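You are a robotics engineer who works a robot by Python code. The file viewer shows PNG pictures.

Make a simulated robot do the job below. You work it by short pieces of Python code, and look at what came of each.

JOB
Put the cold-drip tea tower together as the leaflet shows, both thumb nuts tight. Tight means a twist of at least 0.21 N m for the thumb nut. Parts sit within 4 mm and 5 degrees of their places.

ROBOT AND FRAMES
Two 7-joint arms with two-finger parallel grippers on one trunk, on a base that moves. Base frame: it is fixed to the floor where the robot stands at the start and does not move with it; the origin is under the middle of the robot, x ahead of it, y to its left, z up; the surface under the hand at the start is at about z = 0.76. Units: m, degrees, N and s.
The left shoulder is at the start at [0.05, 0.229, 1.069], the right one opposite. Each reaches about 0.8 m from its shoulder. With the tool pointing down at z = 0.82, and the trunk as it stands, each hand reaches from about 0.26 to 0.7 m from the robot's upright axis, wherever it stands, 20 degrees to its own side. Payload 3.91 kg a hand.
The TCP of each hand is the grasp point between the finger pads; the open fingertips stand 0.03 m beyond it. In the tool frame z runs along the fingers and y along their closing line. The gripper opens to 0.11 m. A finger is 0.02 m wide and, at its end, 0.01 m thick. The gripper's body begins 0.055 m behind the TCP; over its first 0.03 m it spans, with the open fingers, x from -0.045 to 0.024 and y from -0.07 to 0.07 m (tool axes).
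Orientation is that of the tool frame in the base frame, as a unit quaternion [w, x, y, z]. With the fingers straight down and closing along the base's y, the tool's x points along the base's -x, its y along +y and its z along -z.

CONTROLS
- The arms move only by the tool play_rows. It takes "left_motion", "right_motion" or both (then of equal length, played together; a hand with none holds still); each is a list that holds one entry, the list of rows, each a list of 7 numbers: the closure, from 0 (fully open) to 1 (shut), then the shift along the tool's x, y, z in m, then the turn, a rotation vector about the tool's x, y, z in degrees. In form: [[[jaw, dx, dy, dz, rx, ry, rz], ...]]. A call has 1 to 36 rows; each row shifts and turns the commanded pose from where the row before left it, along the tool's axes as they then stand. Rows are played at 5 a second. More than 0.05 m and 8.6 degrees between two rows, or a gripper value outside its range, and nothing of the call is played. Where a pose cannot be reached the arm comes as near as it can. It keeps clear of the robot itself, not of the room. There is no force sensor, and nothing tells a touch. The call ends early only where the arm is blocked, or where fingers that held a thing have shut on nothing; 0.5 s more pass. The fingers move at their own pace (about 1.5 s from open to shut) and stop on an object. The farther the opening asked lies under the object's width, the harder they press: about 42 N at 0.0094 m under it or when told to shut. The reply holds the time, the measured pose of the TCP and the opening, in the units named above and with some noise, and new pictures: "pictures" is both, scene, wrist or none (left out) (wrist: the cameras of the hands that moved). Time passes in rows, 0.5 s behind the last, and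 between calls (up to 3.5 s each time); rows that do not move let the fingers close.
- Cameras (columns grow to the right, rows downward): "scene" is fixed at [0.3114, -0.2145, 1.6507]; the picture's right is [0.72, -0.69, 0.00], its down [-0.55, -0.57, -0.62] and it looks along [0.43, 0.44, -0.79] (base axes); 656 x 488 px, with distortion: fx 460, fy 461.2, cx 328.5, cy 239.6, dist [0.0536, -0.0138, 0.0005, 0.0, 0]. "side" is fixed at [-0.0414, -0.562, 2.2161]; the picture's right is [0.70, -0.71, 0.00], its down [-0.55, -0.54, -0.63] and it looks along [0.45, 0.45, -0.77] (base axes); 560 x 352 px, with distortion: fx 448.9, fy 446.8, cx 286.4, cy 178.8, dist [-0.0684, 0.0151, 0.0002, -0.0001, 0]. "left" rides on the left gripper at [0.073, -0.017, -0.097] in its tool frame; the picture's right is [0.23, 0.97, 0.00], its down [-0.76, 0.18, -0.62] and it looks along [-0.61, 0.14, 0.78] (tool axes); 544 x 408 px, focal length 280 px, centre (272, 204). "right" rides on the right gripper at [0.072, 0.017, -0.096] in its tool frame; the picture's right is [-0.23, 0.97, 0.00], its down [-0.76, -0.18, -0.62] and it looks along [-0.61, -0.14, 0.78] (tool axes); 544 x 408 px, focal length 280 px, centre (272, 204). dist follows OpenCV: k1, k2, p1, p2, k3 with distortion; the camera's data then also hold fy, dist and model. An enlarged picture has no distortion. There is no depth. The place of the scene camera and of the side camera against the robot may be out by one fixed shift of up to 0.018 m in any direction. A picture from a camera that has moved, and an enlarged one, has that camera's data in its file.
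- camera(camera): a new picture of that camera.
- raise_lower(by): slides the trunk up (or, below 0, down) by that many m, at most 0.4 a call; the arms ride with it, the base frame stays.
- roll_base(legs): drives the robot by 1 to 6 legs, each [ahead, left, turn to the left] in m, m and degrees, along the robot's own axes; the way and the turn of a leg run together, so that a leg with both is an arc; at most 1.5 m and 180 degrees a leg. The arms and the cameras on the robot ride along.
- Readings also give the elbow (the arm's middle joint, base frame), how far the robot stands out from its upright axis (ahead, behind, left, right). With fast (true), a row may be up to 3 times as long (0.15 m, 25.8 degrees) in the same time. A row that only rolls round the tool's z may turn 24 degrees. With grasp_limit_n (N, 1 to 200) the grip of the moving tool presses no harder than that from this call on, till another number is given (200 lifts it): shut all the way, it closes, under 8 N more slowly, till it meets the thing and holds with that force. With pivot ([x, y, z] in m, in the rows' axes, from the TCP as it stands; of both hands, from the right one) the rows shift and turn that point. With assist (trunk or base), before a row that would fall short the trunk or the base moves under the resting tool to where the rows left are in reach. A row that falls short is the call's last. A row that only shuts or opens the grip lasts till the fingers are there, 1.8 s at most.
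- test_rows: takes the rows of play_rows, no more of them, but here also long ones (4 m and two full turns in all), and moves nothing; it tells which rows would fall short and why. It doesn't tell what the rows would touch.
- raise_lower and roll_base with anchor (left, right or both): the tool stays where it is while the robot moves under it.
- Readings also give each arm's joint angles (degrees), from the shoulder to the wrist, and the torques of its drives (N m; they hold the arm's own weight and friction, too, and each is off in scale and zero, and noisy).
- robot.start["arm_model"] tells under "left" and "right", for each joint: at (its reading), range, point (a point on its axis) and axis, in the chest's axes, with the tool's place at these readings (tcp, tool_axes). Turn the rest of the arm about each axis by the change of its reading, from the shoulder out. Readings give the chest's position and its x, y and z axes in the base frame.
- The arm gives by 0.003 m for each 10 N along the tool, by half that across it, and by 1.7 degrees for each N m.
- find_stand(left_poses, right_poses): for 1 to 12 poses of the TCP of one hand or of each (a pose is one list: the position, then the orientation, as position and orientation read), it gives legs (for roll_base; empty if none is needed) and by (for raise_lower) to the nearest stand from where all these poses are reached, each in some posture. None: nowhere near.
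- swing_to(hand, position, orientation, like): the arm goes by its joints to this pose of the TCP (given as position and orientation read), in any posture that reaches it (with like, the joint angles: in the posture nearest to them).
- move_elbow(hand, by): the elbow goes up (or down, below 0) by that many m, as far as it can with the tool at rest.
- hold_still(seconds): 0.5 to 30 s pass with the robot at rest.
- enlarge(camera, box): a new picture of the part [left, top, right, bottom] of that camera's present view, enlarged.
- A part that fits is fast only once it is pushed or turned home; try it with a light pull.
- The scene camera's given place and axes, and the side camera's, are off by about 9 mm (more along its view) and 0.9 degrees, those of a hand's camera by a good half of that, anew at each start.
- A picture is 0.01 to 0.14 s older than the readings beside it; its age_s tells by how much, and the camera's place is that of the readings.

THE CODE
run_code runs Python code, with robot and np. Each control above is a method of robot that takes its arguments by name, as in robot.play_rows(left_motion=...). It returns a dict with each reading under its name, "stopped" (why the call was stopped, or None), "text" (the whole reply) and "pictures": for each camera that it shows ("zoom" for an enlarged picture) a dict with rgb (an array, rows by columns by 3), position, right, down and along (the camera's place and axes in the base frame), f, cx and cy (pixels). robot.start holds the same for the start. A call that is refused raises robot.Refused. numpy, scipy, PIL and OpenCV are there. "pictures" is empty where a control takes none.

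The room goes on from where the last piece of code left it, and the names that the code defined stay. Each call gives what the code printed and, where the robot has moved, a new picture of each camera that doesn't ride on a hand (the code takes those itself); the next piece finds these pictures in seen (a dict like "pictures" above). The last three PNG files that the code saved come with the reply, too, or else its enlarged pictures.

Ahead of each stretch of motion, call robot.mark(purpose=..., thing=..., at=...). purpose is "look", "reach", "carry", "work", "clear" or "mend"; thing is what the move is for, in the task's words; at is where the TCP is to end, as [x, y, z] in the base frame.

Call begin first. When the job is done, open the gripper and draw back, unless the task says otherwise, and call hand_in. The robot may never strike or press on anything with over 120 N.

Request:
begin()

```text
The code runs in /workdir/runs/start0.
time: 0.0
left_position: [0.3996, 0.3115, 1.0433]
left_orientation: [0.0, -0.001, 1.0, 0.0]
left_finger_gap: 0.11
left_joint angles: [-24.9, 126.1, 37.4, 107.1, 122.9, -87.0, 35.5]
left_joint torques: [8.31, 6.03, 4.09, -2.46, -0.05, -0.06, 0.04]
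left_elbow: [0.148, 0.4706, 1.236]
right_position: [0.406, -0.0912, 1.1019]
right_orientation: [0.0, 0.0, 1.0, 0.0]
right_finger_gap: 0.1102
right_joint angles: [106.8, 26.0, -69.8, 94.8, -70.8, 115.2, -104.0]
right_joint torques: [9.14, -0.44, 7.48, -2.05, -0.08, -0.16, 0.0]
right_elbow: [0.3246, -0.3484, 1.1579]
trunk travel left (down, up): [-0.289, 0.214]
robot x, y, heading: [0.0017, 0.002, 0.1]
stands out: [0.451, 0.295, 0.547, 0.416]
chest position: [-0.0011, -0.0011, 1.0702]
chest axes: [[1.0, 0.0, 0.0], [0.0, 1.0, 0.0], [0.0, 0.0, 1.0]]
at 0 s; pictures: scene, side
```

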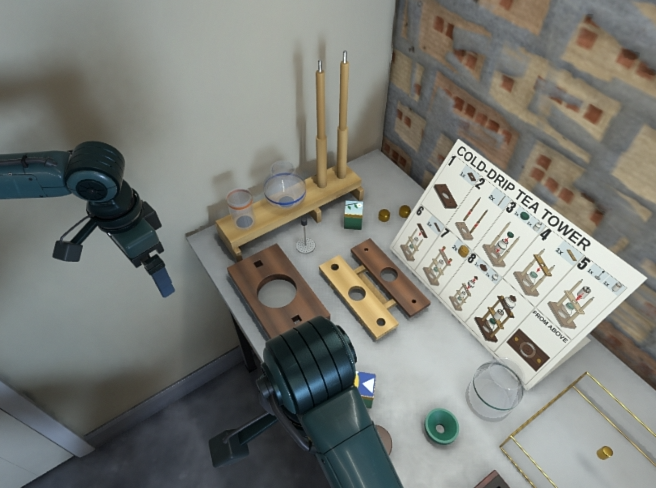

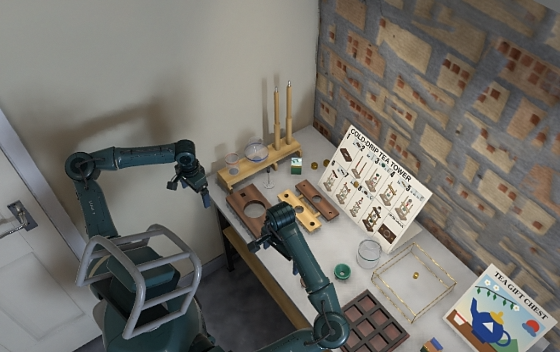

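```python
import numpy as np, cv2
from PIL import Image
def sv(p,name):
    Image.fromarray(np.asarray(p['rgb'] if isinstance(p,dict) else p).astype(np.uint8)).save(name)
print(robot.start.keys())
r=robot.enlarge(camera='scene',box=[385,130,655,395]); sv(r['pictures']['zoom'],'a.png')
print(r['text']); print({k:v for k,v in r['pictures']['zoom'].items() if k!='rgb'}, r['pictures']['zoom']['rgb'].shape)
r=robot.enlarge(camera='scene',box=[410,140,530,260]); sv(r['pictures']['zoom'],'b.png')
r=robot.enlarge(camera='scene',box=[490,200,620,330]); sv(r['pictures']['zoom'],'c.png')
```

```text
dict_keys(['stopped', 'text', 'time', 'left_position', 'left_orientation', 'left_finger_gap', 'left_joint angles', 'left_joint torques', 'left_elbow', 'right_position', 'right_orientation', 'right_finger_gap', 'right_joint angles', 'right_joint torques', 'right_elbow', 'trunk travel left (down, up)', 'robot x, y, heading', 'stands out', 'chest position', 'chest axes', 'pictures', 'arm_model'])
1.86 times; it has an f, cx and cy of its own
{'position': array([ 0.3114, -0.2145,  1.6507]), 'right': array([ 0.7202, -0.6938,  0.    ]), 'down': array([-0.5467, -0.5675, -0.6157]), 'along': array([ 0.4272,  0.4434, -0.788 ]), 'f': 855.6, 'cx': 44.9, 'cy': 202.5, 'age_s': 0.054} (489, 656, 3)
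at 0 s; pictures: a.png, b.png, c.png
```

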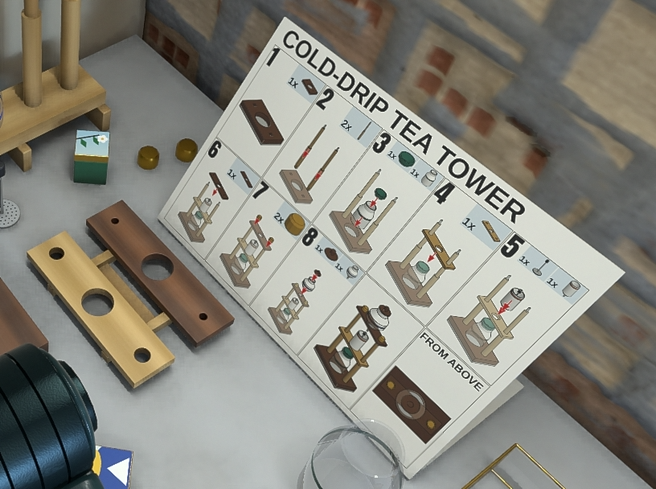

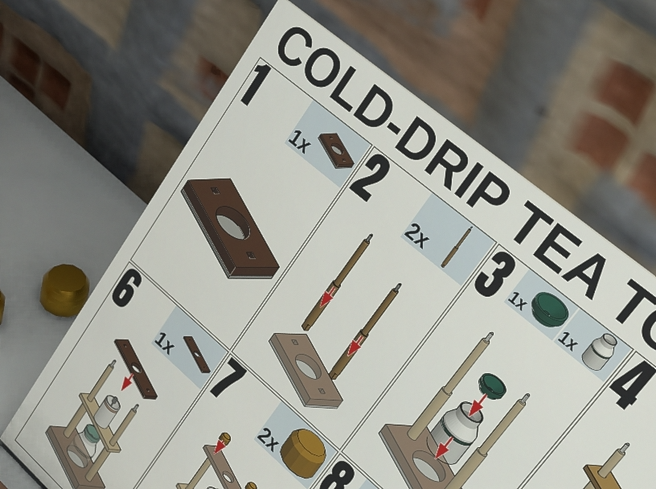

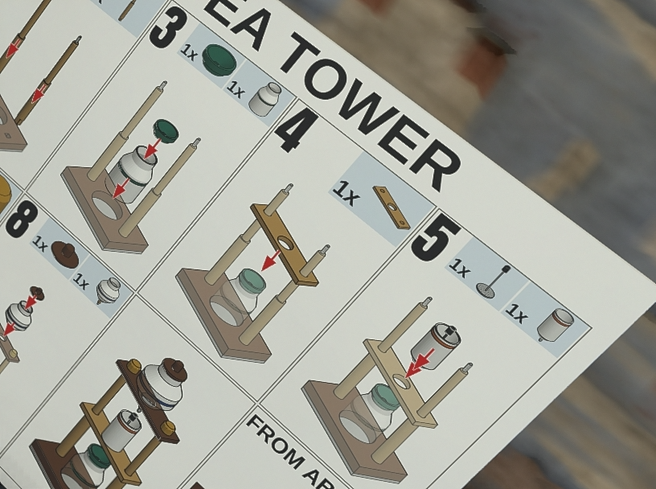

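```python
def ray(p,u,v):
    d=np.array(p['right'])*(u-p['cx'])/p['f']+np.array(p['down'])*(v-p['cy'])/p.get('fy',p['f'])+np.array(p['along'])
    if 'dist' in p and p['dist'] is not None:
        K=np.array([[p['f'],0,p['cx']],[0,p.get('fy',p['f']),p['cy']],[0,0,1.]])
        q=cv2.undistortPoints(np.array([[[u,v]]],float),K,np.array(p['dist'],float))[0,0]
        d=np.array(p['right'])*q[0]+np.array(p['down'])*q[1]+np.array(p['along'])
    return np.array(p['position'],float),d/np.linalg.norm(d)
def onz(p,u,v,z):
    o,d=ray(p,u,v); return o+d*(z-o[2])/d[2]
def proj(p,X):
    X=np.atleast_2d(np.array(X,float))-np.array(p['position'])
    x=X@np.array(p['right']);y=X@np.array(p['down']);z=X@np.array(p['along'])
    x=x/z;y=y/z
    if 'dist' in p and p['dist'] is not None:
        k1,k2,p1,p2,k3=p['dist']; r2=x*x+y*y; s=1+k1*r2+k2*r2**2+k3*r2**3
        x,y=x*s+2*p1*x*y+p2*(r2+2*x*x), y*s+p1*(r2+2*y*y)+2*p2*x*y
    return np.stack([p['cx']+p['f']*x,p['cy']+p.get('fy',p['f'])*y],-1).squeeze()
def tri(obs):
    A=np.zeros((3,3));b=np.zeros(3)
    rs=[ray(*o) for o in obs]
    for o,d in rs:
        M=np.eye(3)-np.outer(d,d);A+=M;b+=M@o
    X=np.linalg.solve(A,b)
    return X,[float(np.linalg.norm(np.cross(X-o,d))) for o,d in rs]
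def zoom(cam,box):
    return robot.enlarge(camera=cam,box=[int(b) for b in box])['pictures']['zoom']
S0=robot.start['pictures']['scene']; D0=robot.start['pictures']['side']
print({k:v for k,v in S0.items() if k!='rgb'})
# leaflet corners in scene
cs=[(458,139),(647,277),(529,389),(391,246)]
W,H=1800,1260
dirs=[ray(S0,*c)[1] for c in cs]
acc=np.zeros((H,W,3));wt=np.zeros((H,W))
for x in range(385,640,80):
  for y in range(135,390,60):
    b=[x,y,min(x+105,656),y+78]
    z=zoom('scene',b)
    px=proj(z,np.array(z['position'])+np.array(dirs)).astype(np.float32)
    Hm=cv2.getPerspectiveTransform(px,np.float32([[0,0],[W,0],[W,H],[0,H]]))
    im=cv2.warpPerspective(z['rgb'].astype(np.float32),Hm,(W,H),flags=cv2.INTER_CUBIC)
    m=np.zeros(z['rgb'].shape[:2],np.float32);m[4:-4,4:-4]=1
    m=cv2.warpPerspective(m,Hm,(W,H))
    acc+=im*m[...,None];wt+=m
leaf=np.clip(acc/np.maximum(wt,1e-3)[...,None],0,255)
sv(leaf,'a.png'); sv(leaf[130:720,:1100],'b.png'); sv(leaf[130:720,700:],'c.png')
```

```text
{'position': array([ 0.3114, -0.2145,  1.6507]), 'right': array([ 0.7202, -0.6938,  0.    ]), 'down': array([-0.5467, -0.5675, -0.6157]), 'along': array([ 0.4272,  0.4434, -0.788 ]), 'f': 460.0, 'cx': 328.5, 'cy': 239.6, 'fy': 461.2, 'dist': array([ 0.0536, -0.0138,  0.0005,  0.    ,  0.    ]), 'model': 'radial', 'age_s': 0.054}
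at 0 s; pictures: a.png, b.png, c.png
```

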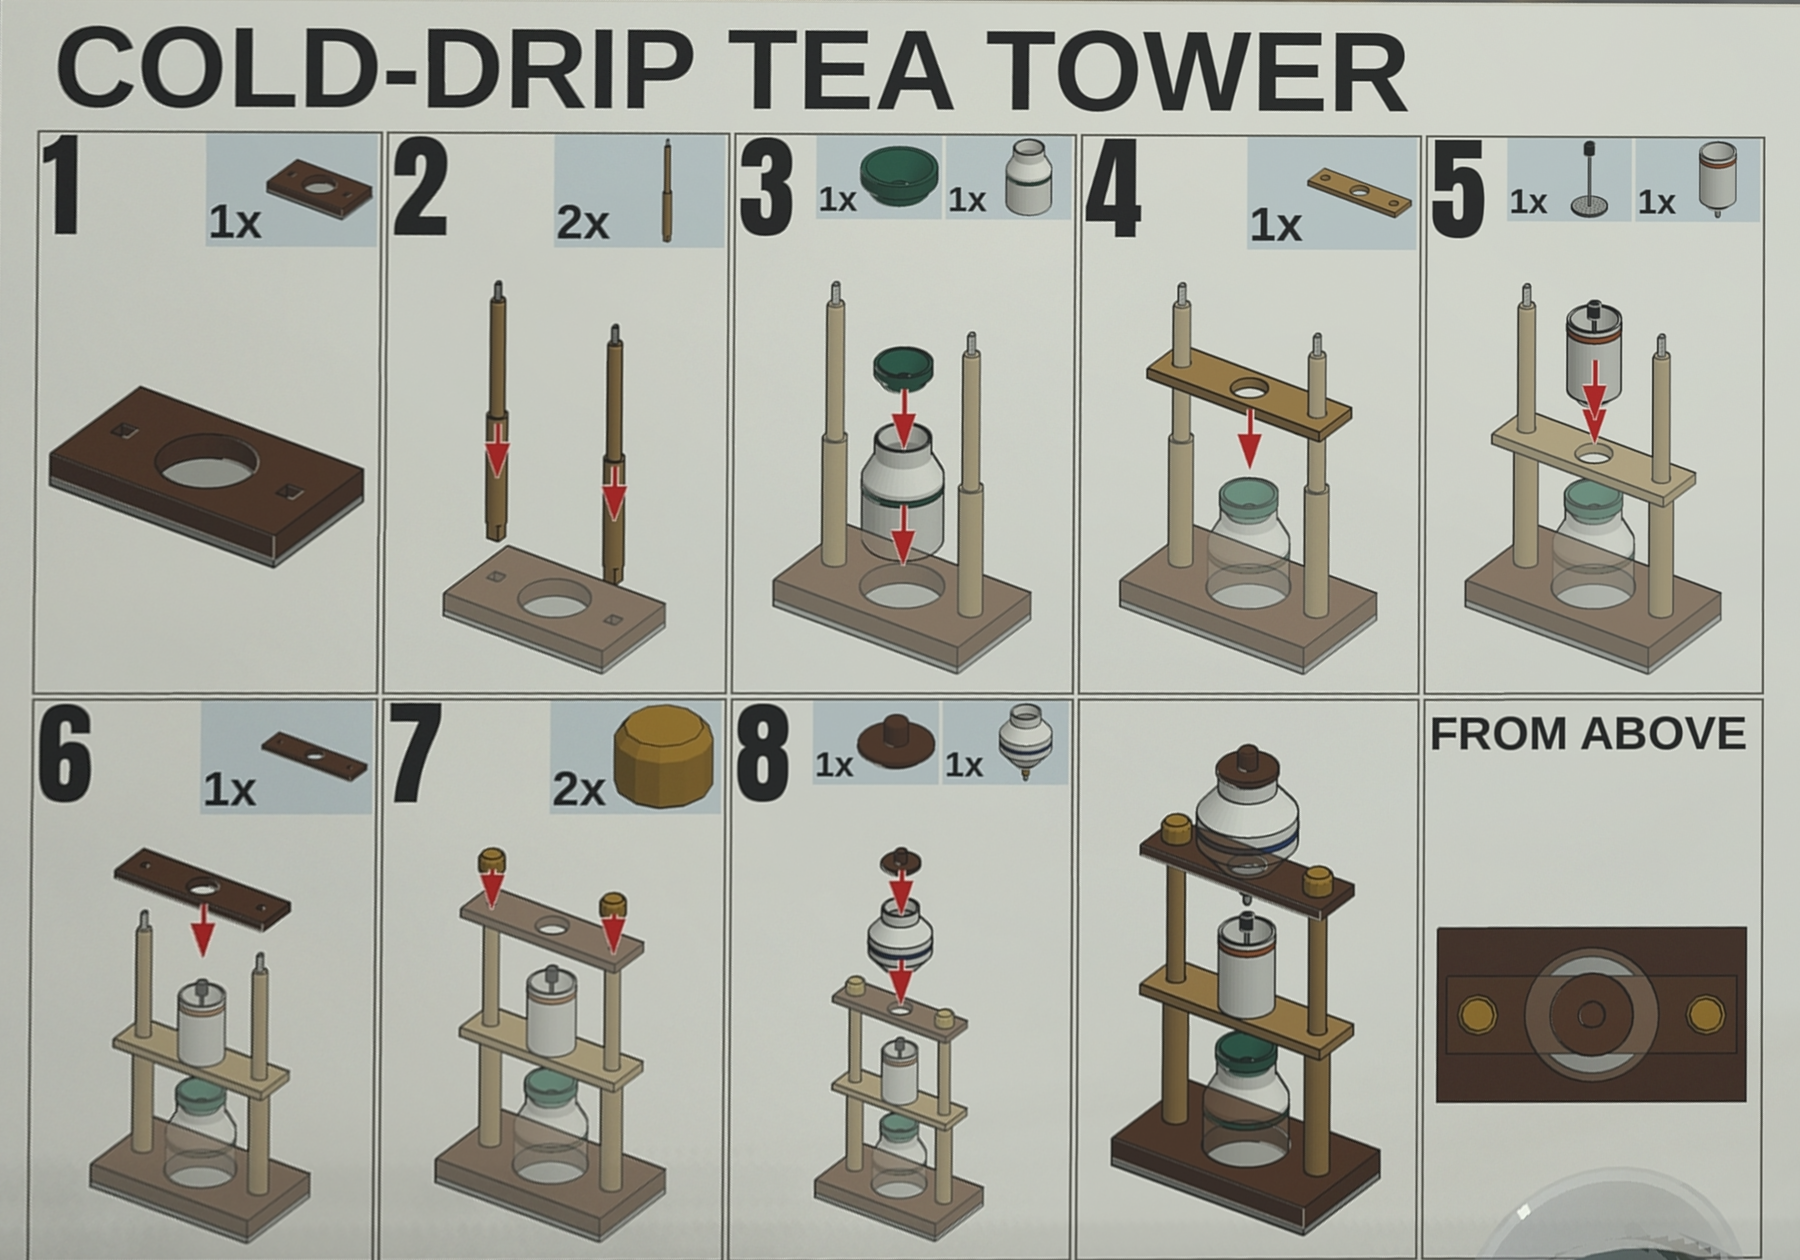

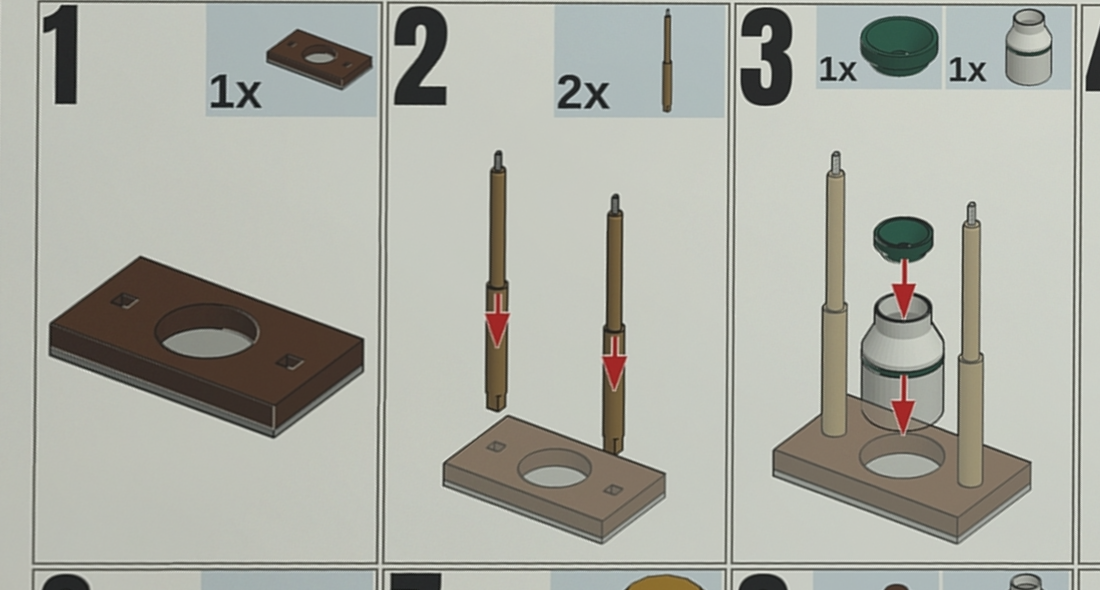

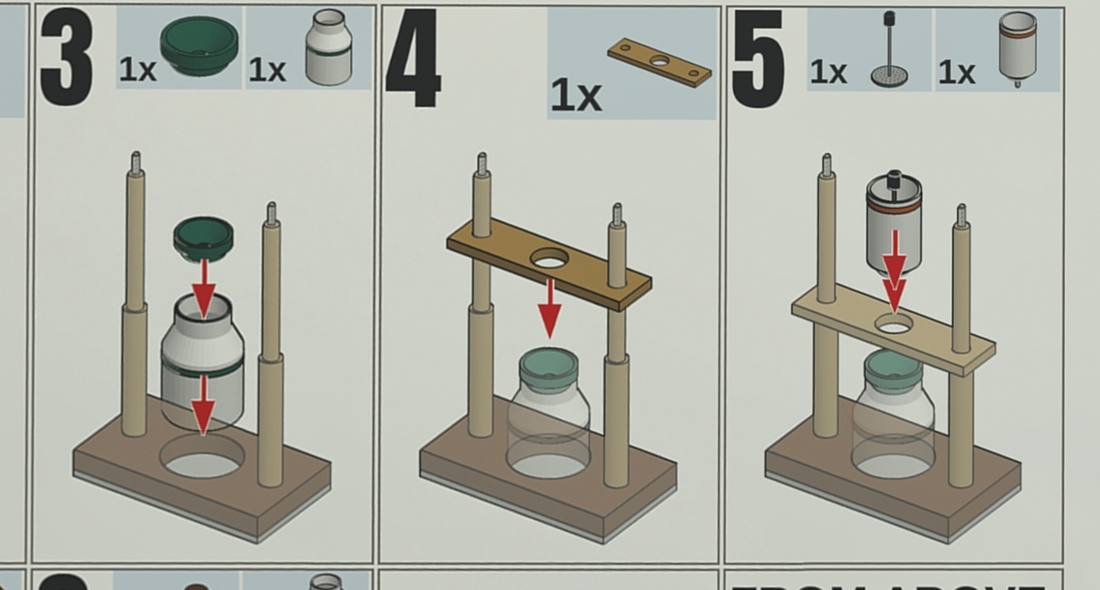

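```python
Z1=zoom('scene',[190,140,430,320]); sv(Z1,'a.png')
Z2=zoom('scene',[330,330,540,488]); sv(Z2,'b.png')
Z3=zoom('side',[200,60,440,300]); sv(Z3,'c.png')
import json
print(robot.start['arm_model'])
```

```text
{'left': {'at': [-24.9, 126.09, 37.36, 107.11, 122.91, -87.0, 35.53], 'range': [[-66.0, 170.0], [-23.0, 147.0], [-147.0, 147.0], [2.0, 144.0], [-164.0, 164.0], [-115.0, 115.0], [-172.0, 172.0]], 'point': [[0.05, 0.1646, 0.0], [0.05, 0.229, 0.0], [0.0731, 0.3042, 0.0497], [0.1454, 0.4724, 0.1678], [0.2337, 0.4301, 0.1737], [0.3997, 0.3119, 0.1631], [0.3997, 0.3119, 0.1081]], 'axis': [[0.0, -1.0, 0.0], [0.907, 0.0, -0.4211], [-0.248, -0.8081, -0.5342], [0.28, 0.4681, -0.8381], [-0.8134, 0.5794, 0.0519], [-0.5802, -0.8145, -0.0004], [-0.0006, -0.0001, 1.0]], 'slides': [False, False, False, False, False, False, False], 'tcp': [0.3998, 0.3119, -0.0269], 'tool_axes': [[-1.0, -0.0011, -0.0006], [-0.0011, 1.0, 0.0001], [0.0006, 0.0001, -1.0]]}, 'right': {'at': [106.82, 25.95, -69.83, 94.84, -70.83, 115.16, -104.04], 'range': [[-66.0, 170.0], [-23.0, 147.0], [-147.0, 147.0], [2.0, 144.0], [-164.0, 164.0], [-115.0, 115.0], [-172.0, 172.0]], 'point': [[0.05, -0.1646, 0.0], [0.05, -0.229, 0.0], [0.13, -0.2697, 0.0242], [0.3227, -0.3478, 0.0896], [0.3614, -0.2708, 0.1364], [0.4063, -0.0917, 0.2232], [0.4063, -0.0917, 0.1682]], 'axis': [[0.0, -1.0, 0.0], [0.2893, 0.0, -0.9572], [0.8607, -0.4377, 0.2601], [-0.416, -0.31, 0.8549], [0.2199, 0.8779, 0.4254], [-0.97, 0.243, 0.0001], [0.0, 0.0003, -1.0]], 'slides': [False, False, False, False, False, False, False], 'tcp': [0.4063, -0.0917, 0.0332], 'tool_axes': [[-1.0, 0.0004, 0.0], [0.0004, 1.0, 0.0003], [0.0, 0.0003, -1.0]]}}
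at 0 s; pictures: a.png, b.png, c.png
```

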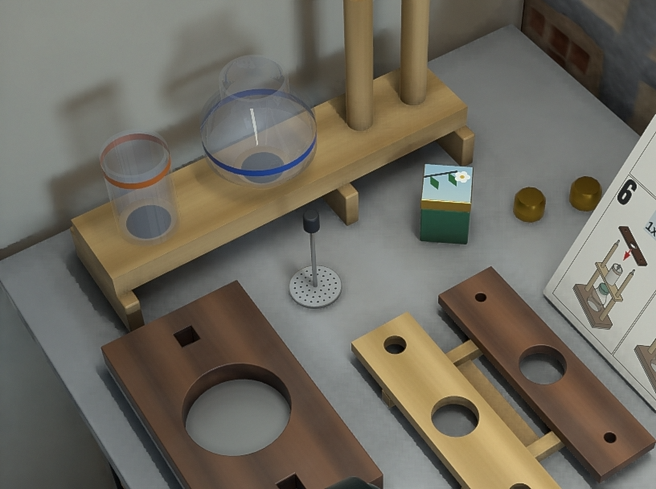

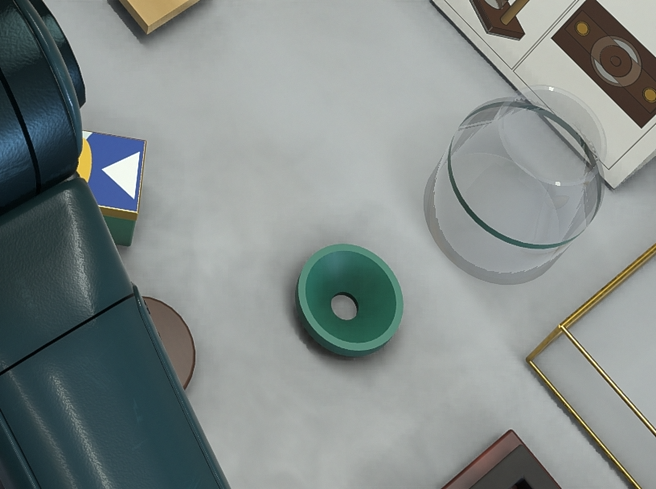

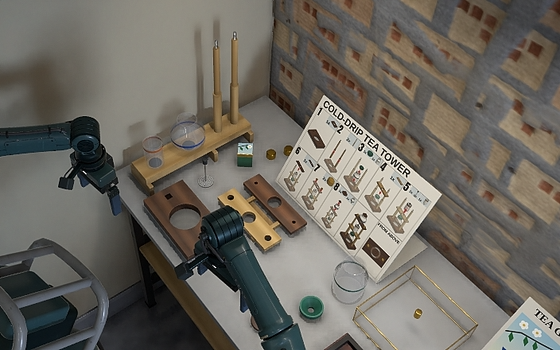

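```python
L0=robot.camera(camera='left')['pictures']['left']; R0=robot.camera(camera='right')['pictures']['right']
sv(L0,'a.png');sv(R0,'b.png')
print({k:v for k,v in L0.items() if k!='rgb'});print({k:v for k,v in R0.items() if k!='rgb'})
Z4=zoom('scene',[250,40,430,230]); sv(Z4,'c.png')
```

```text
{'position': array([0.3277, 0.2943, 1.1399]), 'right': array([-0.227 ,  0.9739, -0.0018]), 'down': array([0.7617, 0.1787, 0.6229]), 'along': array([ 0.6069,  0.14  , -0.7823]), 'f': 279.7, 'cx': 272.0, 'cy': 204.0, 'age_s': 0.024}
{'position': array([ 0.3338, -0.0743,  1.1978]), 'right': array([2.268e-01, 9.740e-01, 1.000e-04]), 'down': array([ 0.7615, -0.1774,  0.6234]), 'along': array([ 0.6072, -0.1413, -0.7819]), 'f': 279.7, 'cx': 272.0, 'cy': 204.0, 'age_s': 0.029}
at 0 s; pictures: a.png, b.png, c.png
```

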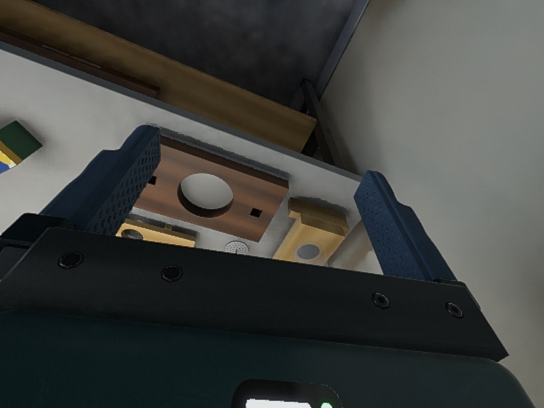

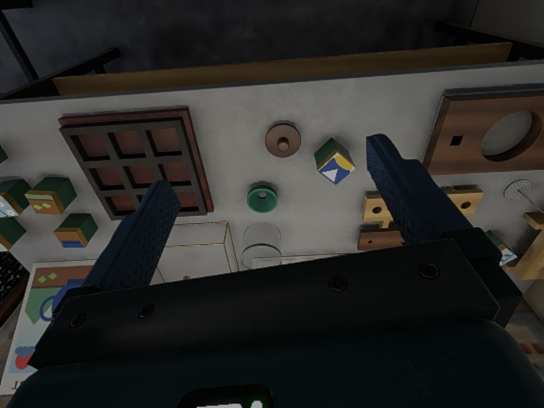

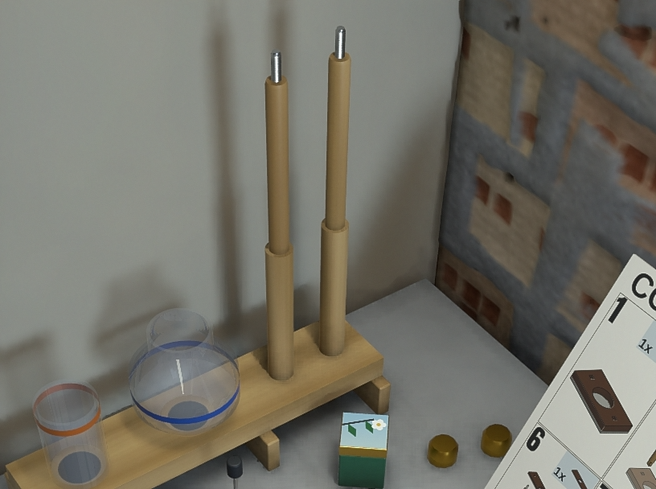

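```python
Lb=zoom('left',[130,110,370,290]); sv(Lb,'a.png')
Rb=zoom('right',[344,75,544,260]); sv(np.clip(Rb['rgb']*1.6,0,255),'b.png')
Sb=zoom('scene',[215,235,345,345]); sv(Sb,'c.png')
print(Lb['rgb'].shape,Lb['f'],Rb['f'],Sb['f'])
```

```text
(408, 544, 3) 634.0 616.9 2054.9
at 0 s; pictures: a.png, b.png, c.png
```

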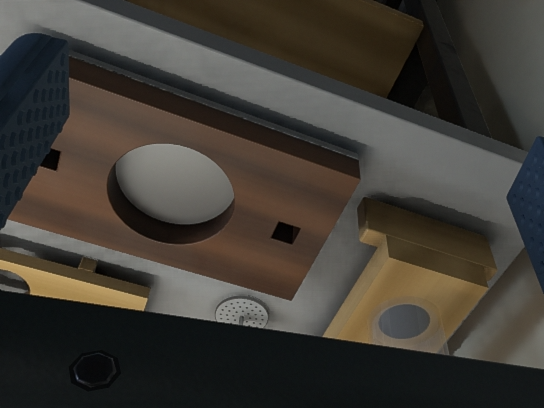

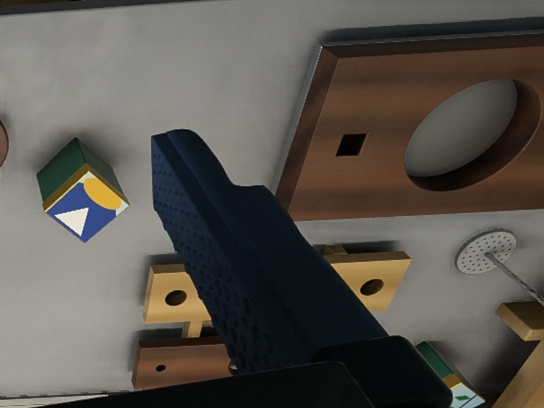

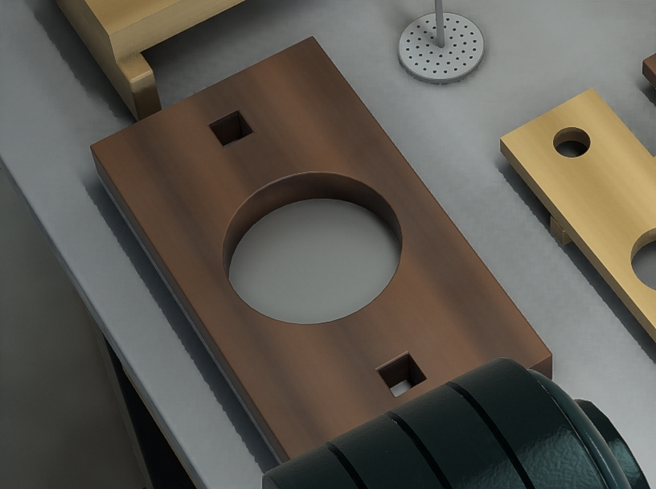

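```python
np.set_printoptions(precision=4,suppress=True,linewidth=160)
for n,o in dict(A=[(Sb,91,147),(Lb,360,178)],B=[(Sb,313,37),(Lb,292,300)],sL=[(Sb,231,128),(Lb,286,233)],sR=[(Sb,401,375),(Rb,351,145),(Lb,48,159)],
  sR2=[(Rb,351,145),(Lb,48,159)],filt=[(Sb,441,45),(Lb,242,313),(Rb,487,252)],filt2=[(Lb,242,313),(Rb,487,252)],h=[(Sb,572,142),(Rb,372,287)],
  fun=[(Z2,351,297),(R0,262,200)]).items():
    print(n,*tri(o))
Db=zoom('side',[210,160,330,240]); sv(Db,'a.png')
Dc=zoom('side',[205,70,345,190]); sv(Dc,'b.png')
Sc=zoom('scene',[310,230,445,345]); sv(Sc,'c.png')
```

```text
A [0.5583 0.372  0.7926] [0.003677260683486099, 0.003677260683485929]
B [0.6859 0.3509 0.7896] [0.004208112750707308, 0.004208112750707271]
sL [0.6172 0.333  0.7917] [0.0040318920509992764, 0.004031892050999425]
sR [0.5912 0.1675 0.7882] [0.006839335966336686, 0.0025483990500608403, 0.00571202880482294]
sR2 [0.5975 0.1686 0.7851] [0.0018543681557974374, 0.0018543681557976282]
filt [0.7465 0.3174 0.7579] [0.0035181240407872196, 0.0030457726235079497, 0.0011180710883742708]
filt2 [0.7507 0.3197 0.7559] [0.0007843864754711482, 0.0007843864754714025]
h [0.7322 0.2022 0.7933] [0.00042010728244403303, 0.00042010728244405574]
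fun [ 0.6396 -0.1699  0.781 ] [0.005614023522503422, 0.005614023522503435]
at 0 s; pictures: a.png, b.png, c.png
```

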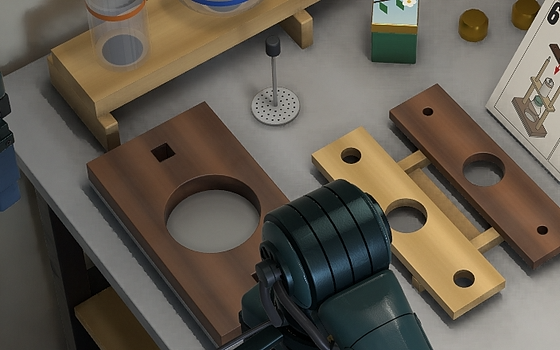

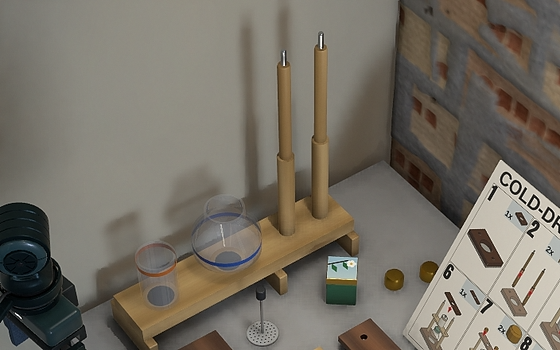

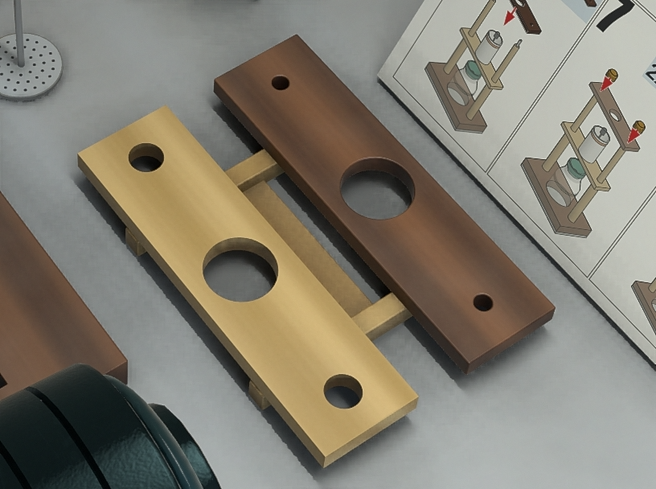

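```python
De=zoom('side',[40,170,330,352]); sv(np.clip(De['rgb']*1.5,0,255),'a.png')
Se=zoom('scene',[205,150,325,260]); sv(Se,'b.png')
Sf=zoom('scene',[295,150,425,250]); sv(Sf,'c.png')
for n,(u,v,z) in dict(tableNL=(186,235,.757),tableFL=(380,149,.757),wallfloor1=(95,433,0),wallfloor2=(243,366,0),leafL=(391,246,.757),leafR=(529,389,.757),nut1=(384,215,.77),nut2=(404,211,.77),tea=(353,208,.80),car=(490,400,.757)).items(): print(n,onz(S0,u,v,z))
print(onz(L0,200,110,.757),onz(R0,0,101,.757),onz(R0,544,60,.757))
```

```text
tableNL [0.5522 0.5433 0.757 ]
tableFL [1.1347 0.4245 0.757 ]
wallfloor1 [0.0645 0.6663 0.    ]
wallfloor2 [0.5622 0.5058 0.    ]
leafL [0.8919 0.1685 0.757 ]
leafR [ 0.8217 -0.247   0.757 ]
nut1 [0.9448 0.2403 0.77  ]
nut2 [0.9915 0.214  0.77  ]
tea [0.8851 0.2935 0.8   ]
car [ 0.7489 -0.2075  0.757 ]
[0.4858 0.2283 0.757 ] [ 0.3801 -0.5202  0.757 ] [0.508  0.2843 0.757 ]
at 0 s; pictures: a.png, b.png, c.png
```

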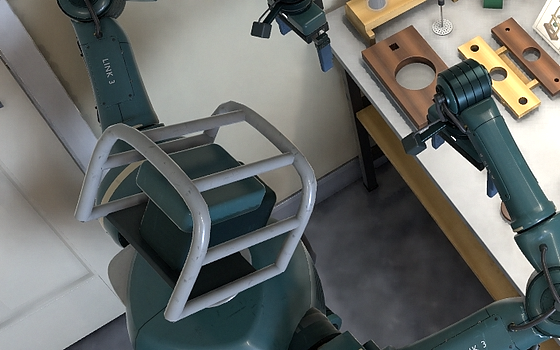

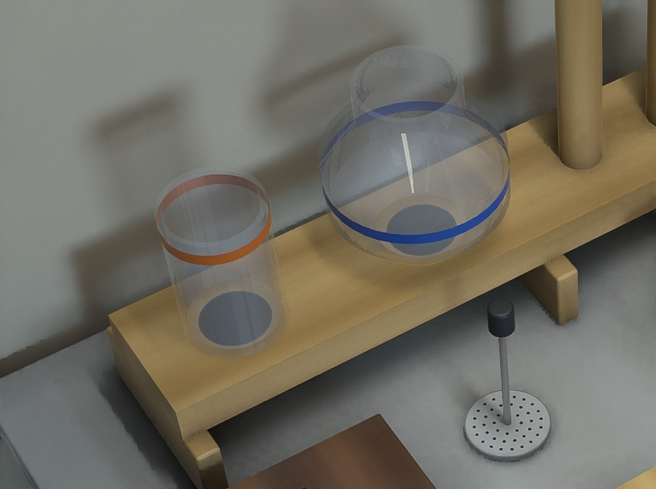

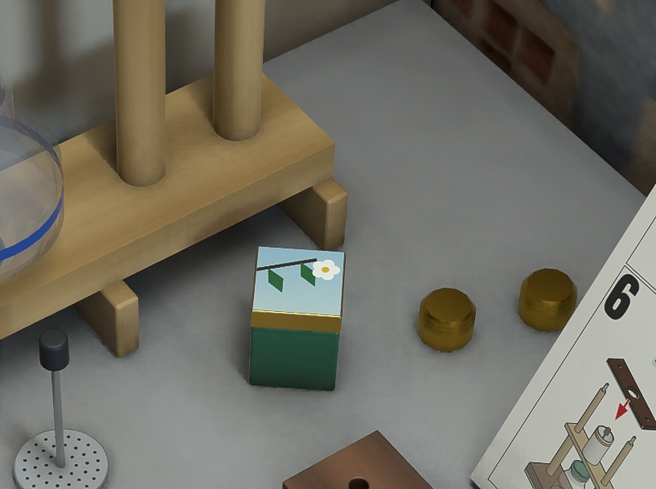

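```python
from scipy.spatial.transform import Rotation as Rot
from scipy.optimize import least_squares
OBS=[]  # (name, cam, pic, u, v, sigma_px)
def add(cam,pic,sig=1.2,**pts):
    for n,(u,v) in pts.items(): OBS.append((n,cam,pic,float(u),float(v),sig))
add('scene',Sb,A=(91,147),B=(313,37),C=(552,355),sL=(231,128),sR=(401,375),filt=(441,45),shL=(572,142),sh1=(501,139),sh2=(592,88))
add('scene',Sc,C=(128,362),shL=(146,157),shR=(343,391),tpL=(280,83),tpR=(483,302),sh1=(78,154),sh2=(165,105),sh3=(419,399),sh4=(324,457),tp1=(214,80),tp2=(297,34),tp3=(555,308),tp4=(469,363),shC=(241,269),tpC=(378,188))
add('side',Db,A=(87,165),B=(205,101),sL=(163,153),filt=(275,105),shL=(351,156),shR=(464,279),tpL=(428,112),tpR=(543,230),sh1=(312,154),sh2=(360,126),sh3=(506,283),sh4=(453,313),cupH=(120,50),tp1=(389,110),tp2=(435,84),nut1=(473,19),knob=(273,39))
add('left',Lb,A=(360,178),B=(292,300),sL=(286,233),filt=(242,313),cupH=(404,322),sh1=(148,296))
add('right',Rb,D=(338,58),sR=(351,145),filt=(487,252),shL=(372,287),shR=(176,298),tpR=(160,368),sh1=(411,259),sh2=(388,309),sh3=(144,322))
add('scene',Se,cupH=(235,318),globeH=(421,230),B=(379,414),knob=(501,307))
add('scene',Sf,nut1=(448,305),nut2=(549,285))
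add('scene',Z4,p1=(276,53),p2=(340,28))
add('side',Dc,p1=(283,51),p2=(321,33),nut2=(429,267),globeH=(228,260))
add('scene',Z2,fun=(351,297)); add('right',R0,fun=(262,200)); add('side',Z3,fun=(311,306))
CAMS=['scene','side','left','right']
COR={c:np.zeros(6) for c in CAMS}
def Rc(p): 
    M=np.stack([p['right'],p['down'],p['along']],1); U,_,Vt=np.linalg.svd(M); return U@Vt
def fix(cam,p,cor=None):
    c=(COR if cor is None else cor)[cam]; R=Rc(p); R2=R@Rot.from_rotvec(c[3:]).as_matrix()
    q=dict(p); q['position']=np.array(p['position'])+R@c[:3]; q['right'],q['down'],q['along']=R2.T; return q
LEVEL=[['A','B','C','D','sL','sR'],['shL','shR','sh1','sh2','sh3','sh4','shC'],['tpL','tpR','tp1','tp2','tp3','tp4','tpC'],['cupH','globeH'],['nut1','nut2'],['p1','p2']]
PTS={}
def ba():
    names=sorted({o[0] for o in OBS})
    for n in names:
        if n not in PTS:
            oo=[o for o in OBS if o[0]==n]
            PTS[n]=tri([(o[2],o[3],o[4]) for o in oo])[0] if len({o[1] for o in oo})>1 else onz(oo[0][2],oo[0][3],oo[0][4],.79)
    x0=np.concatenate([COR[c] for c in CAMS]+[PTS[n] for n in names])
    def un(x): return {c:x[6*i:6*i+6] for i,c in enumerate(CAMS)},{n:x[24+3*i:27+3*i] for i,n in enumerate(names)}
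    def f(x):
        cor,P=un(x); r=[]; cache={}
        for n,c,p,u,v,s in OBS:
            if id(p) not in cache: cache[id(p)]=fix(c,p,cor)
            r+=list((proj(cache[id(p)],P[n])-(u,v))/s)
        for c in CAMS:
            st,sr=(0.009,np.radians(.55)) if c in('scene','side') else (0.003,np.radians(.3))
            r+=list(cor[c][:3]/st)+list(cor[c][3:]/sr)
        for g in LEVEL:
            z=np.array([P[n][2] for n in g if n in P]); r+=list((z-z.mean())/0.0002)
        r+=list((P['knob'][:2]-P['filt'][:2])/0.0005)
        return np.array(r)
    s=least_squares(f,x0,loss='soft_l1',f_scale=2,x_scale=0.001)
    cor,P=un(s.x); COR.update(cor); PTS.update(P)
    r=f(s.x); 
    for i,o in enumerate(OBS):
        if np.hypot(*r[2*i:2*i+2])>2: print('res',o[0],o[1],r[2*i:2*i+2])
ba()
for c in CAMS: print(c,COR[c][:3]*1000,np.degrees(COR[c][3:]))
for n in PTS: print(n,PTS[n])
def ang(a,b): d=PTS[b]-PTS[a]; return np.linalg.norm(d),np.degrees(np.arctan2(d[1],d[0]))
for a,b in [('sR','sL'),('A','B'),('C','B'),('shR','shL'),('tpR','tpL'),('sh1','sh2'),('sh4','sh1'),('tp1','tp2'),('tp4','tp1'),('cupH','globeH'),('cupH','p2'),('p1','p2')]: print(a,b,ang(a,b))
```

```text
scene [8.4449 0.9562 8.0187] [ 0.4671 -0.2181 -0.3525]
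side [-0.3186 -4.9229 -2.0746] [ 0.2086  0.1132 -0.1835]
left [-0.3659 -0.7948  0.7604] [-0.0233  0.0267 -0.0861]
right [ 0.2306 -0.0533 -1.7422] [-0.0418 -0.1566  0.2094]
A [0.5671 0.3759 0.7845]
B [0.6946 0.3538 0.7845]
C [0.6547 0.1277 0.7845]
D [0.5279 0.1492 0.7845]
cupH [0.6664 0.4363 0.8154]
filt [0.7551 0.3209 0.7537]
fun [ 0.6516 -0.1698  0.772 ]
globeH [0.7801 0.417  0.8154]
knob [0.7552 0.3208 0.8508]
nut1 [0.9545 0.2455 0.781 ]
nut2 [1.0028 0.219  0.781 ]
p1 [0.882  0.398  1.1533]
p2 [0.9422 0.3897 1.1533]
sL [0.6263 0.3362 0.7845]
sR [0.5962 0.1687 0.7845]
sh1 [0.726  0.2407 0.7762]
sh2 [0.7826 0.2322 0.7762]
sh3 [0.7474 0.0171 0.7762]
sh4 [0.6907 0.0282 0.7762]
shC [0.7376 0.1298 0.7762]
shL [0.7511 0.214  0.7762]
shR [0.7238 0.0459 0.7762]
tp1 [0.8149 0.2261 0.7761]
tp2 [0.8715 0.2168 0.7761]
tp3 [0.837  0.0037 0.7761]
tp4 [0.7809 0.0133 0.7761]
tpC [0.8267 0.1149 0.7761]
tpL [0.8398 0.1991 0.7761]
tpR [0.8132 0.031  0.7761]
sR sL (np.float64(0.17017747140510495), np.float64(79.83338286030404))
A B (np.float64(0.12947467472531687), np.float64(-9.83093624474029))
C B (np.float64(0.22956564524199255), np.float64(79.97927783282239))
shR shL (np.float64(0.17029653524895547), np.float64(80.77949382694568))
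tpR tpL (np.float64(0.17015546609187893), np.float64(80.98898234412593))
sh1 sh2 (np.float64(0.05727475421516133), np.float64(-8.52807753608227))
sh4 sh1 (np.float64(0.21536527207735034), np.float64(80.55472886721729))
tp1 tp2 (np.float64(0.05729495682901145), np.float64(-9.293733305842695))
tp4 tp1 (np.float64(0.2154474728385862), np.float64(80.9235839713053))
cupH globeH (np.float64(0.11524114587705309), np.float64(-9.632842134197224))
cupH p2 (np.float64(0.43858661389354975), np.float64(-9.580532165462113))
p1 p2 (np.float64(0.06076906792290604), np.float64(-7.773734063529579))
at 0 s; pictures: none, as the robot has not moved
```

```python
def hz(cam,p,xy,u,v):
    "height and signed radial miss of the pixel ray against the vertical axis at xy"
    o,d=ray(fix(cam,p),u,v); h=d[:2]; t=((np.array(xy[:2])-o[:2])@h)/(h@h); X=o+t*d
    n=np.array([-h[1],h[0]])/np.linalg.norm(h); return round(float(X[2]),4),round(float((X[:2]-xy[:2])@n),4)
Sp=zoom('scene',[285,45,385,125]); Sq=zoom('scene',[285,115,385,195])
sv(np.vstack([Sp['rgb'],Sq['rgb']]),'a.png')
Sg=zoom('scene',[415,350,535,450]); sv(Sg,'b.png')
Rg=zoom('right',[200,110,370,280]); sv(np.clip(cv2.resize(Rg['rgb'],None,fx=2,fy=2,interpolation=cv2.INTER_CUBIC)*1.8,0,255),'c.png')
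print(Sp['rgb'].shape)
```

```text
(489, 656, 3)
at 0 s; pictures: a.png, b.png, c.png
```

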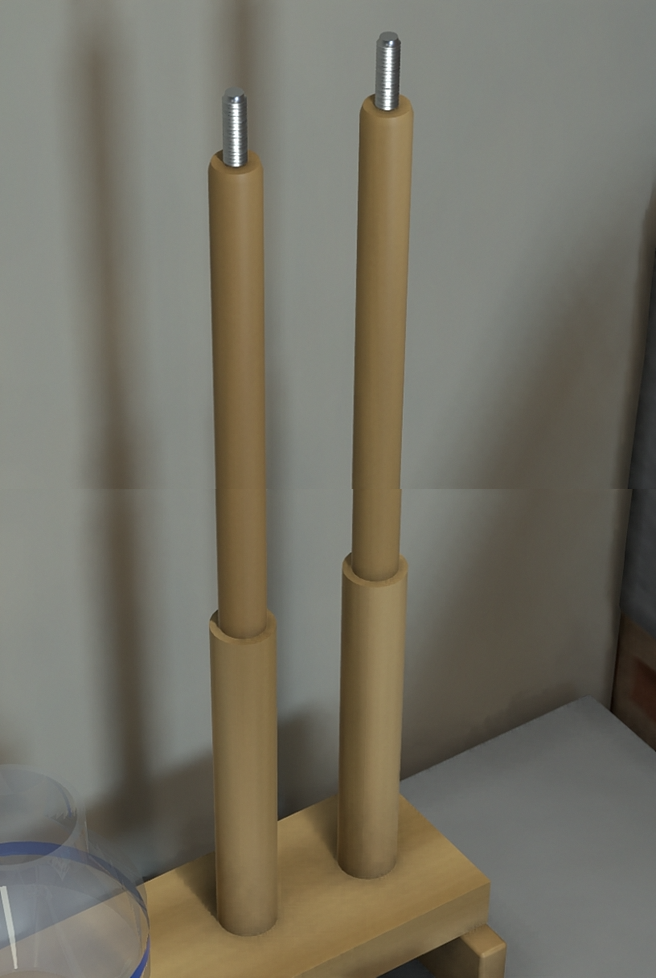

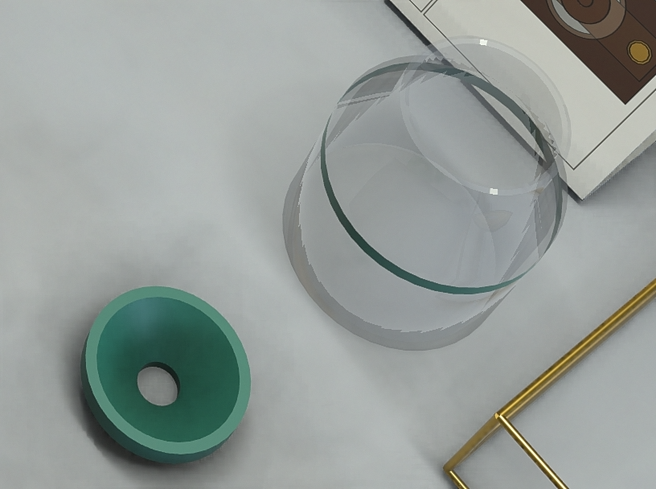

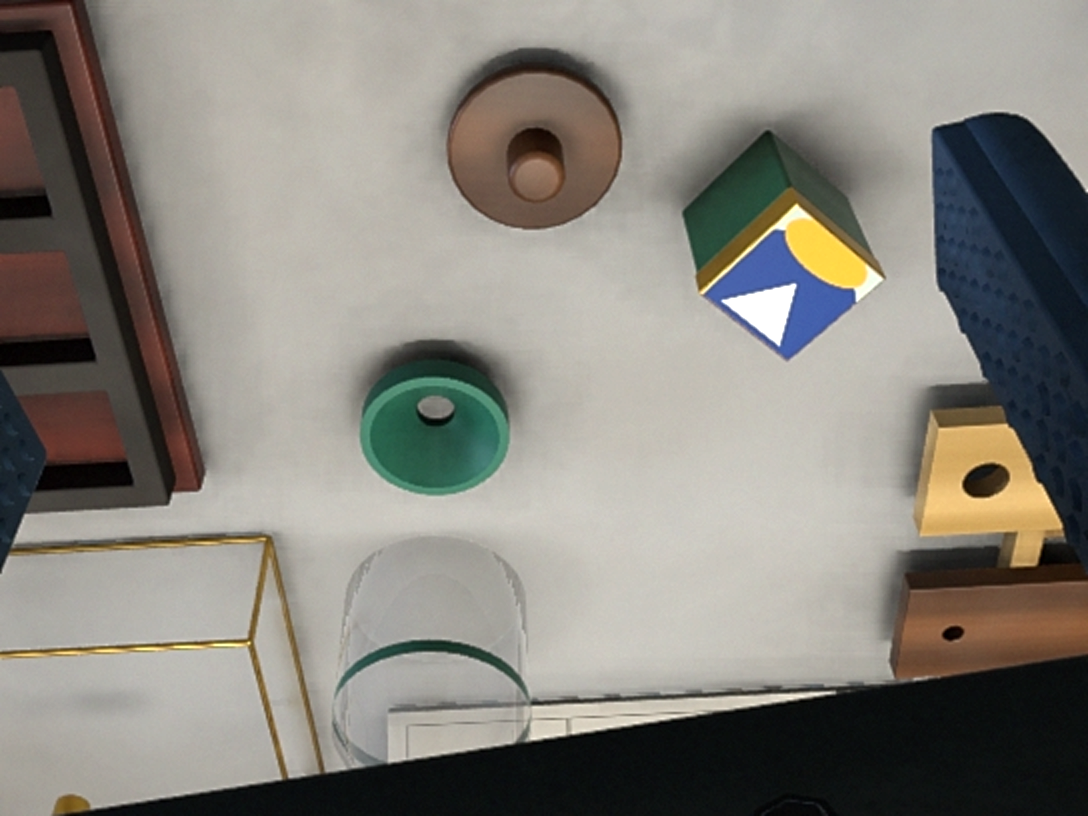

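```python
P1=PTS['p1'];P2=PTS['p2']
print('post1 top',hz('scene',Sp,P1,235,93),'stud w',hz('scene',Sp,P1,223,130),hz('scene',Sp,P1,247,130),'shoulder',hz('scene',Sp,P1,236,160),'w',hz('scene',Sp,P1,209,200),hz('scene',Sp,P1,263,200))
print('mid',hz('scene',Sq,P1,243,625-489),'w',hz('scene',Sq,P1,210,650-489),hz('scene',Sq,P1,277,650-489),'foot',hz('scene',Sq,P1,248,916-489))
print('post2',hz('scene',Sp,P2,388,37),hz('scene',Sp,P2,386,104),hz('scene',Sq,P2,375,568-489),hz('scene',Sq,P2,367,860-489))
def oz(cam,p,u,v,z): return onz(fix(cam,p),u,v,z)
def circ(cam,p,pts,z):
    X=np.array([oz(cam,p,u,v,z) for u,v in pts])[:,:2]
    A=np.c_[2*X,np.ones(len(X))]; s=np.linalg.lstsq(A,(X**2).sum(1),rcond=None)[0]; return s[:2],2*np.sqrt(s[2]+s[0]**2+s[1]**2)
for z in (.77,.78,.79):
    print('funnel',z,circ('scene',Sg,[(86,355),(155,286),(250,380),(180,455)],z),circ('right',Rg,[(180,216),(254.5,217),(218,188),(218,247)],z))
for z in (.80,.82,.84):
    print('band',z,circ('scene',Sg,[(324,160),(360,238),(470,290),(555,165),(450,70)],z),circ('right',Rg,[(168,346),(185,330),(216,323),(245,332),(264,351)],z))
print('carafe foot',circ('scene',Sg,[(283,220),(320,305),(410,350),(480,325)],.752),circ('right',Rg,[(175,288),(190,275),(217,268),(245,276),(261,295)],.752))
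for z in (.86,.87,.88): print('mouth',z,circ('scene',Sg,[(401,100),(470,36),(571,125),(500,196)],z))
for z in (.762,.77): print('lid',circ('right',Rg,[(224,74),(311,72),(267,35),(266,114)],z))
print('base hole',circ('scene',Sb,[(223,255),(315,172),(403,240),(310,324)],.7845))
print('shelf holes',circ('scene',Sc,[(128,157),(146,142),(164,157),(146,172)],.7762),circ('scene',Sc,[(203,269),(241,237),(279,269),(241,301)],.7762))
print('top holes',circ('scene',Sc,[(473,302),(483,293),(493,302),(483,311)],.7762),circ('scene',Sc,[(341,188),(378,157),(415,188),(378,219)],.7762))
print('socket',[oz('scene',Sb,u,v,.7845) for u,v in [(376,368),(409,351),(427,379),(394,398)]])
C=PTS['cupH'];print('cup',hz('scene',Se,C,213,208),hz('scene',Se,C,156,215),hz('scene',Se,C,271,205),'band',hz('scene',Se,C,214,220))
C=PTS['globeH'];print('globe',hz('scene',Se,C,406,83),hz('scene',Se,C,349,85),hz('scene',Se,C,464,80),'band',hz('scene',Se,C,414,172),hz('scene',Se,C,320,178),hz('scene',Se,C,510,168))
C=PTS['filt'];print('knob',hz('scene',Se,C,501,307),hz('scene',Se,C,502,328),hz('scene',Se,C,487,318),hz('scene',Se,C,515,318),hz('scene',Se,C,465,424),hz('scene',Se,C,550,420))
C=PTS['nut1'];print('nut',hz('scene',Sf,C,448,305),hz('scene',Sf,C,446,330),hz('scene',Sf,C,419,320),hz('scene',Sf,C,476,320))
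print('leaflet top',[tri([(fix('scene',S0),*a),(fix('side',D0),*b)]) for a,b in [((458,139),(351,124)),((647,277),(432,193)),((391,246),(318,185))]])
print('tea2',oz('right',Rg,395,137,.80),'tea1',oz('scene',Sf,299,282,.80))
```

```text
post1 top (1.1546, -0.0003) stud w (1.1419, 0.0037) (1.1418, -0.004) shoulder (1.1313, -0.0003) w (1.1171, 0.0087) (1.1168, -0.0089)
mid (0.9678, -0.0004) w (0.9564, 0.012) (0.9561, -0.013) foot (0.8173, -0.0007)
post2 (1.1534, -0.0) (1.1299, -0.0) (0.9662, -0.0006) (0.815, -0.001)
funnel 0.77 (array([ 0.6525, -0.1694]), np.float64(0.060674722471547884)) (array([ 0.6546, -0.1698]), np.float64(0.06055336873111202))
funnel 0.78 (array([ 0.6487, -0.17  ]), np.float64(0.05998033900372838)) (array([ 0.6471, -0.1676]), np.float64(0.05914229275708833))
funnel 0.79 (array([ 0.6449, -0.1705]), np.float64(0.059285955535915064)) (array([ 0.6396, -0.1653]), np.float64(0.05773121678309164))
band 0.8 (array([ 0.7736, -0.1982]), np.float64(0.08732088267950604)) (array([ 0.7858, -0.2053]), np.float64(0.08882104520445938))
band 0.82 (array([ 0.7629, -0.1987]), np.float64(0.08525115916165692)) (array([ 0.7631, -0.1987]), np.float64(0.08437030196857918))
band 0.84 (array([ 0.7521, -0.1991]), np.float64(0.08318143564381052)) (array([ 0.7404, -0.1921]), np.float64(0.07991955873272717))
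carafe foot (array([ 0.7631, -0.1987]), np.float64(0.08494031554407143)) (array([ 0.7636, -0.199 ]), np.float64(0.08380105122085452))
mouth 0.86 (array([ 0.7715, -0.1979]), np.float64(0.05953857354837234))
mouth 0.87 (array([ 0.7657, -0.1982]), np.float64(0.05877895214068666))
mouth 0.88 (array([ 0.76  , -0.1984]), np.float64(0.0580193307329901))
lid (array([ 0.545 , -0.1048]), np.float64(0.0610836398083608))
lid (array([ 0.5411, -0.1042]), np.float64(0.05996573395804736))
base hole (array([0.6115, 0.2526]), np.float64(0.08796444886415257))
shelf holes (array([0.7511, 0.2143]), np.float64(0.01953958732020993)) (array([0.7378, 0.13  ]), np.float64(0.03893567068400695))
top holes (array([0.8131, 0.0312]), np.float64(0.01043782708157469)) (array([0.8268, 0.115 ]), np.float64(0.03963653520677966))
socket [array([0.5898, 0.18  , 0.7845]), array([0.6071, 0.1762, 0.7845]), array([0.6034, 0.1591, 0.7845]), array([0.5857, 0.1623, 0.7845])]
cup (0.8993, -0.0013) (0.9031, 0.0267) (0.8947, -0.0298) band (0.8909, -0.0005)
globe (0.9244, -0.0001) (0.9275, 0.0287) (0.9239, -0.0296) band (0.8604, 0.0006) (0.8658, 0.0503) (0.86, -0.0507)
knob (0.8505, -0.0003) (0.8339, -0.0001) (0.8426, 0.0072) (0.8413, -0.0071) (0.7561, 0.0233) (0.7549, -0.0233)
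nut (0.7812, 0.0) (0.762, -0.0008) (0.7671, 0.0137) (0.7731, -0.0152)
leaflet top [(array([1.0519, 0.1559, 1.0112]), [0.0009034478535267524, 0.0009034478535268118]), (array([ 0.9724, -0.2629,  1.0249]), [0.0007755824065526936, 0.0007755824065526477]), (array([0.911 , 0.1805, 0.7385]), [0.003420925960759936, 0.0034209259607598367])]
tea2 [ 0.5915 -0.0261  0.8   ] tea1 [0.8976 0.2977 0.8   ]
at 0 s; pictures: none, as the robot has not moved
```

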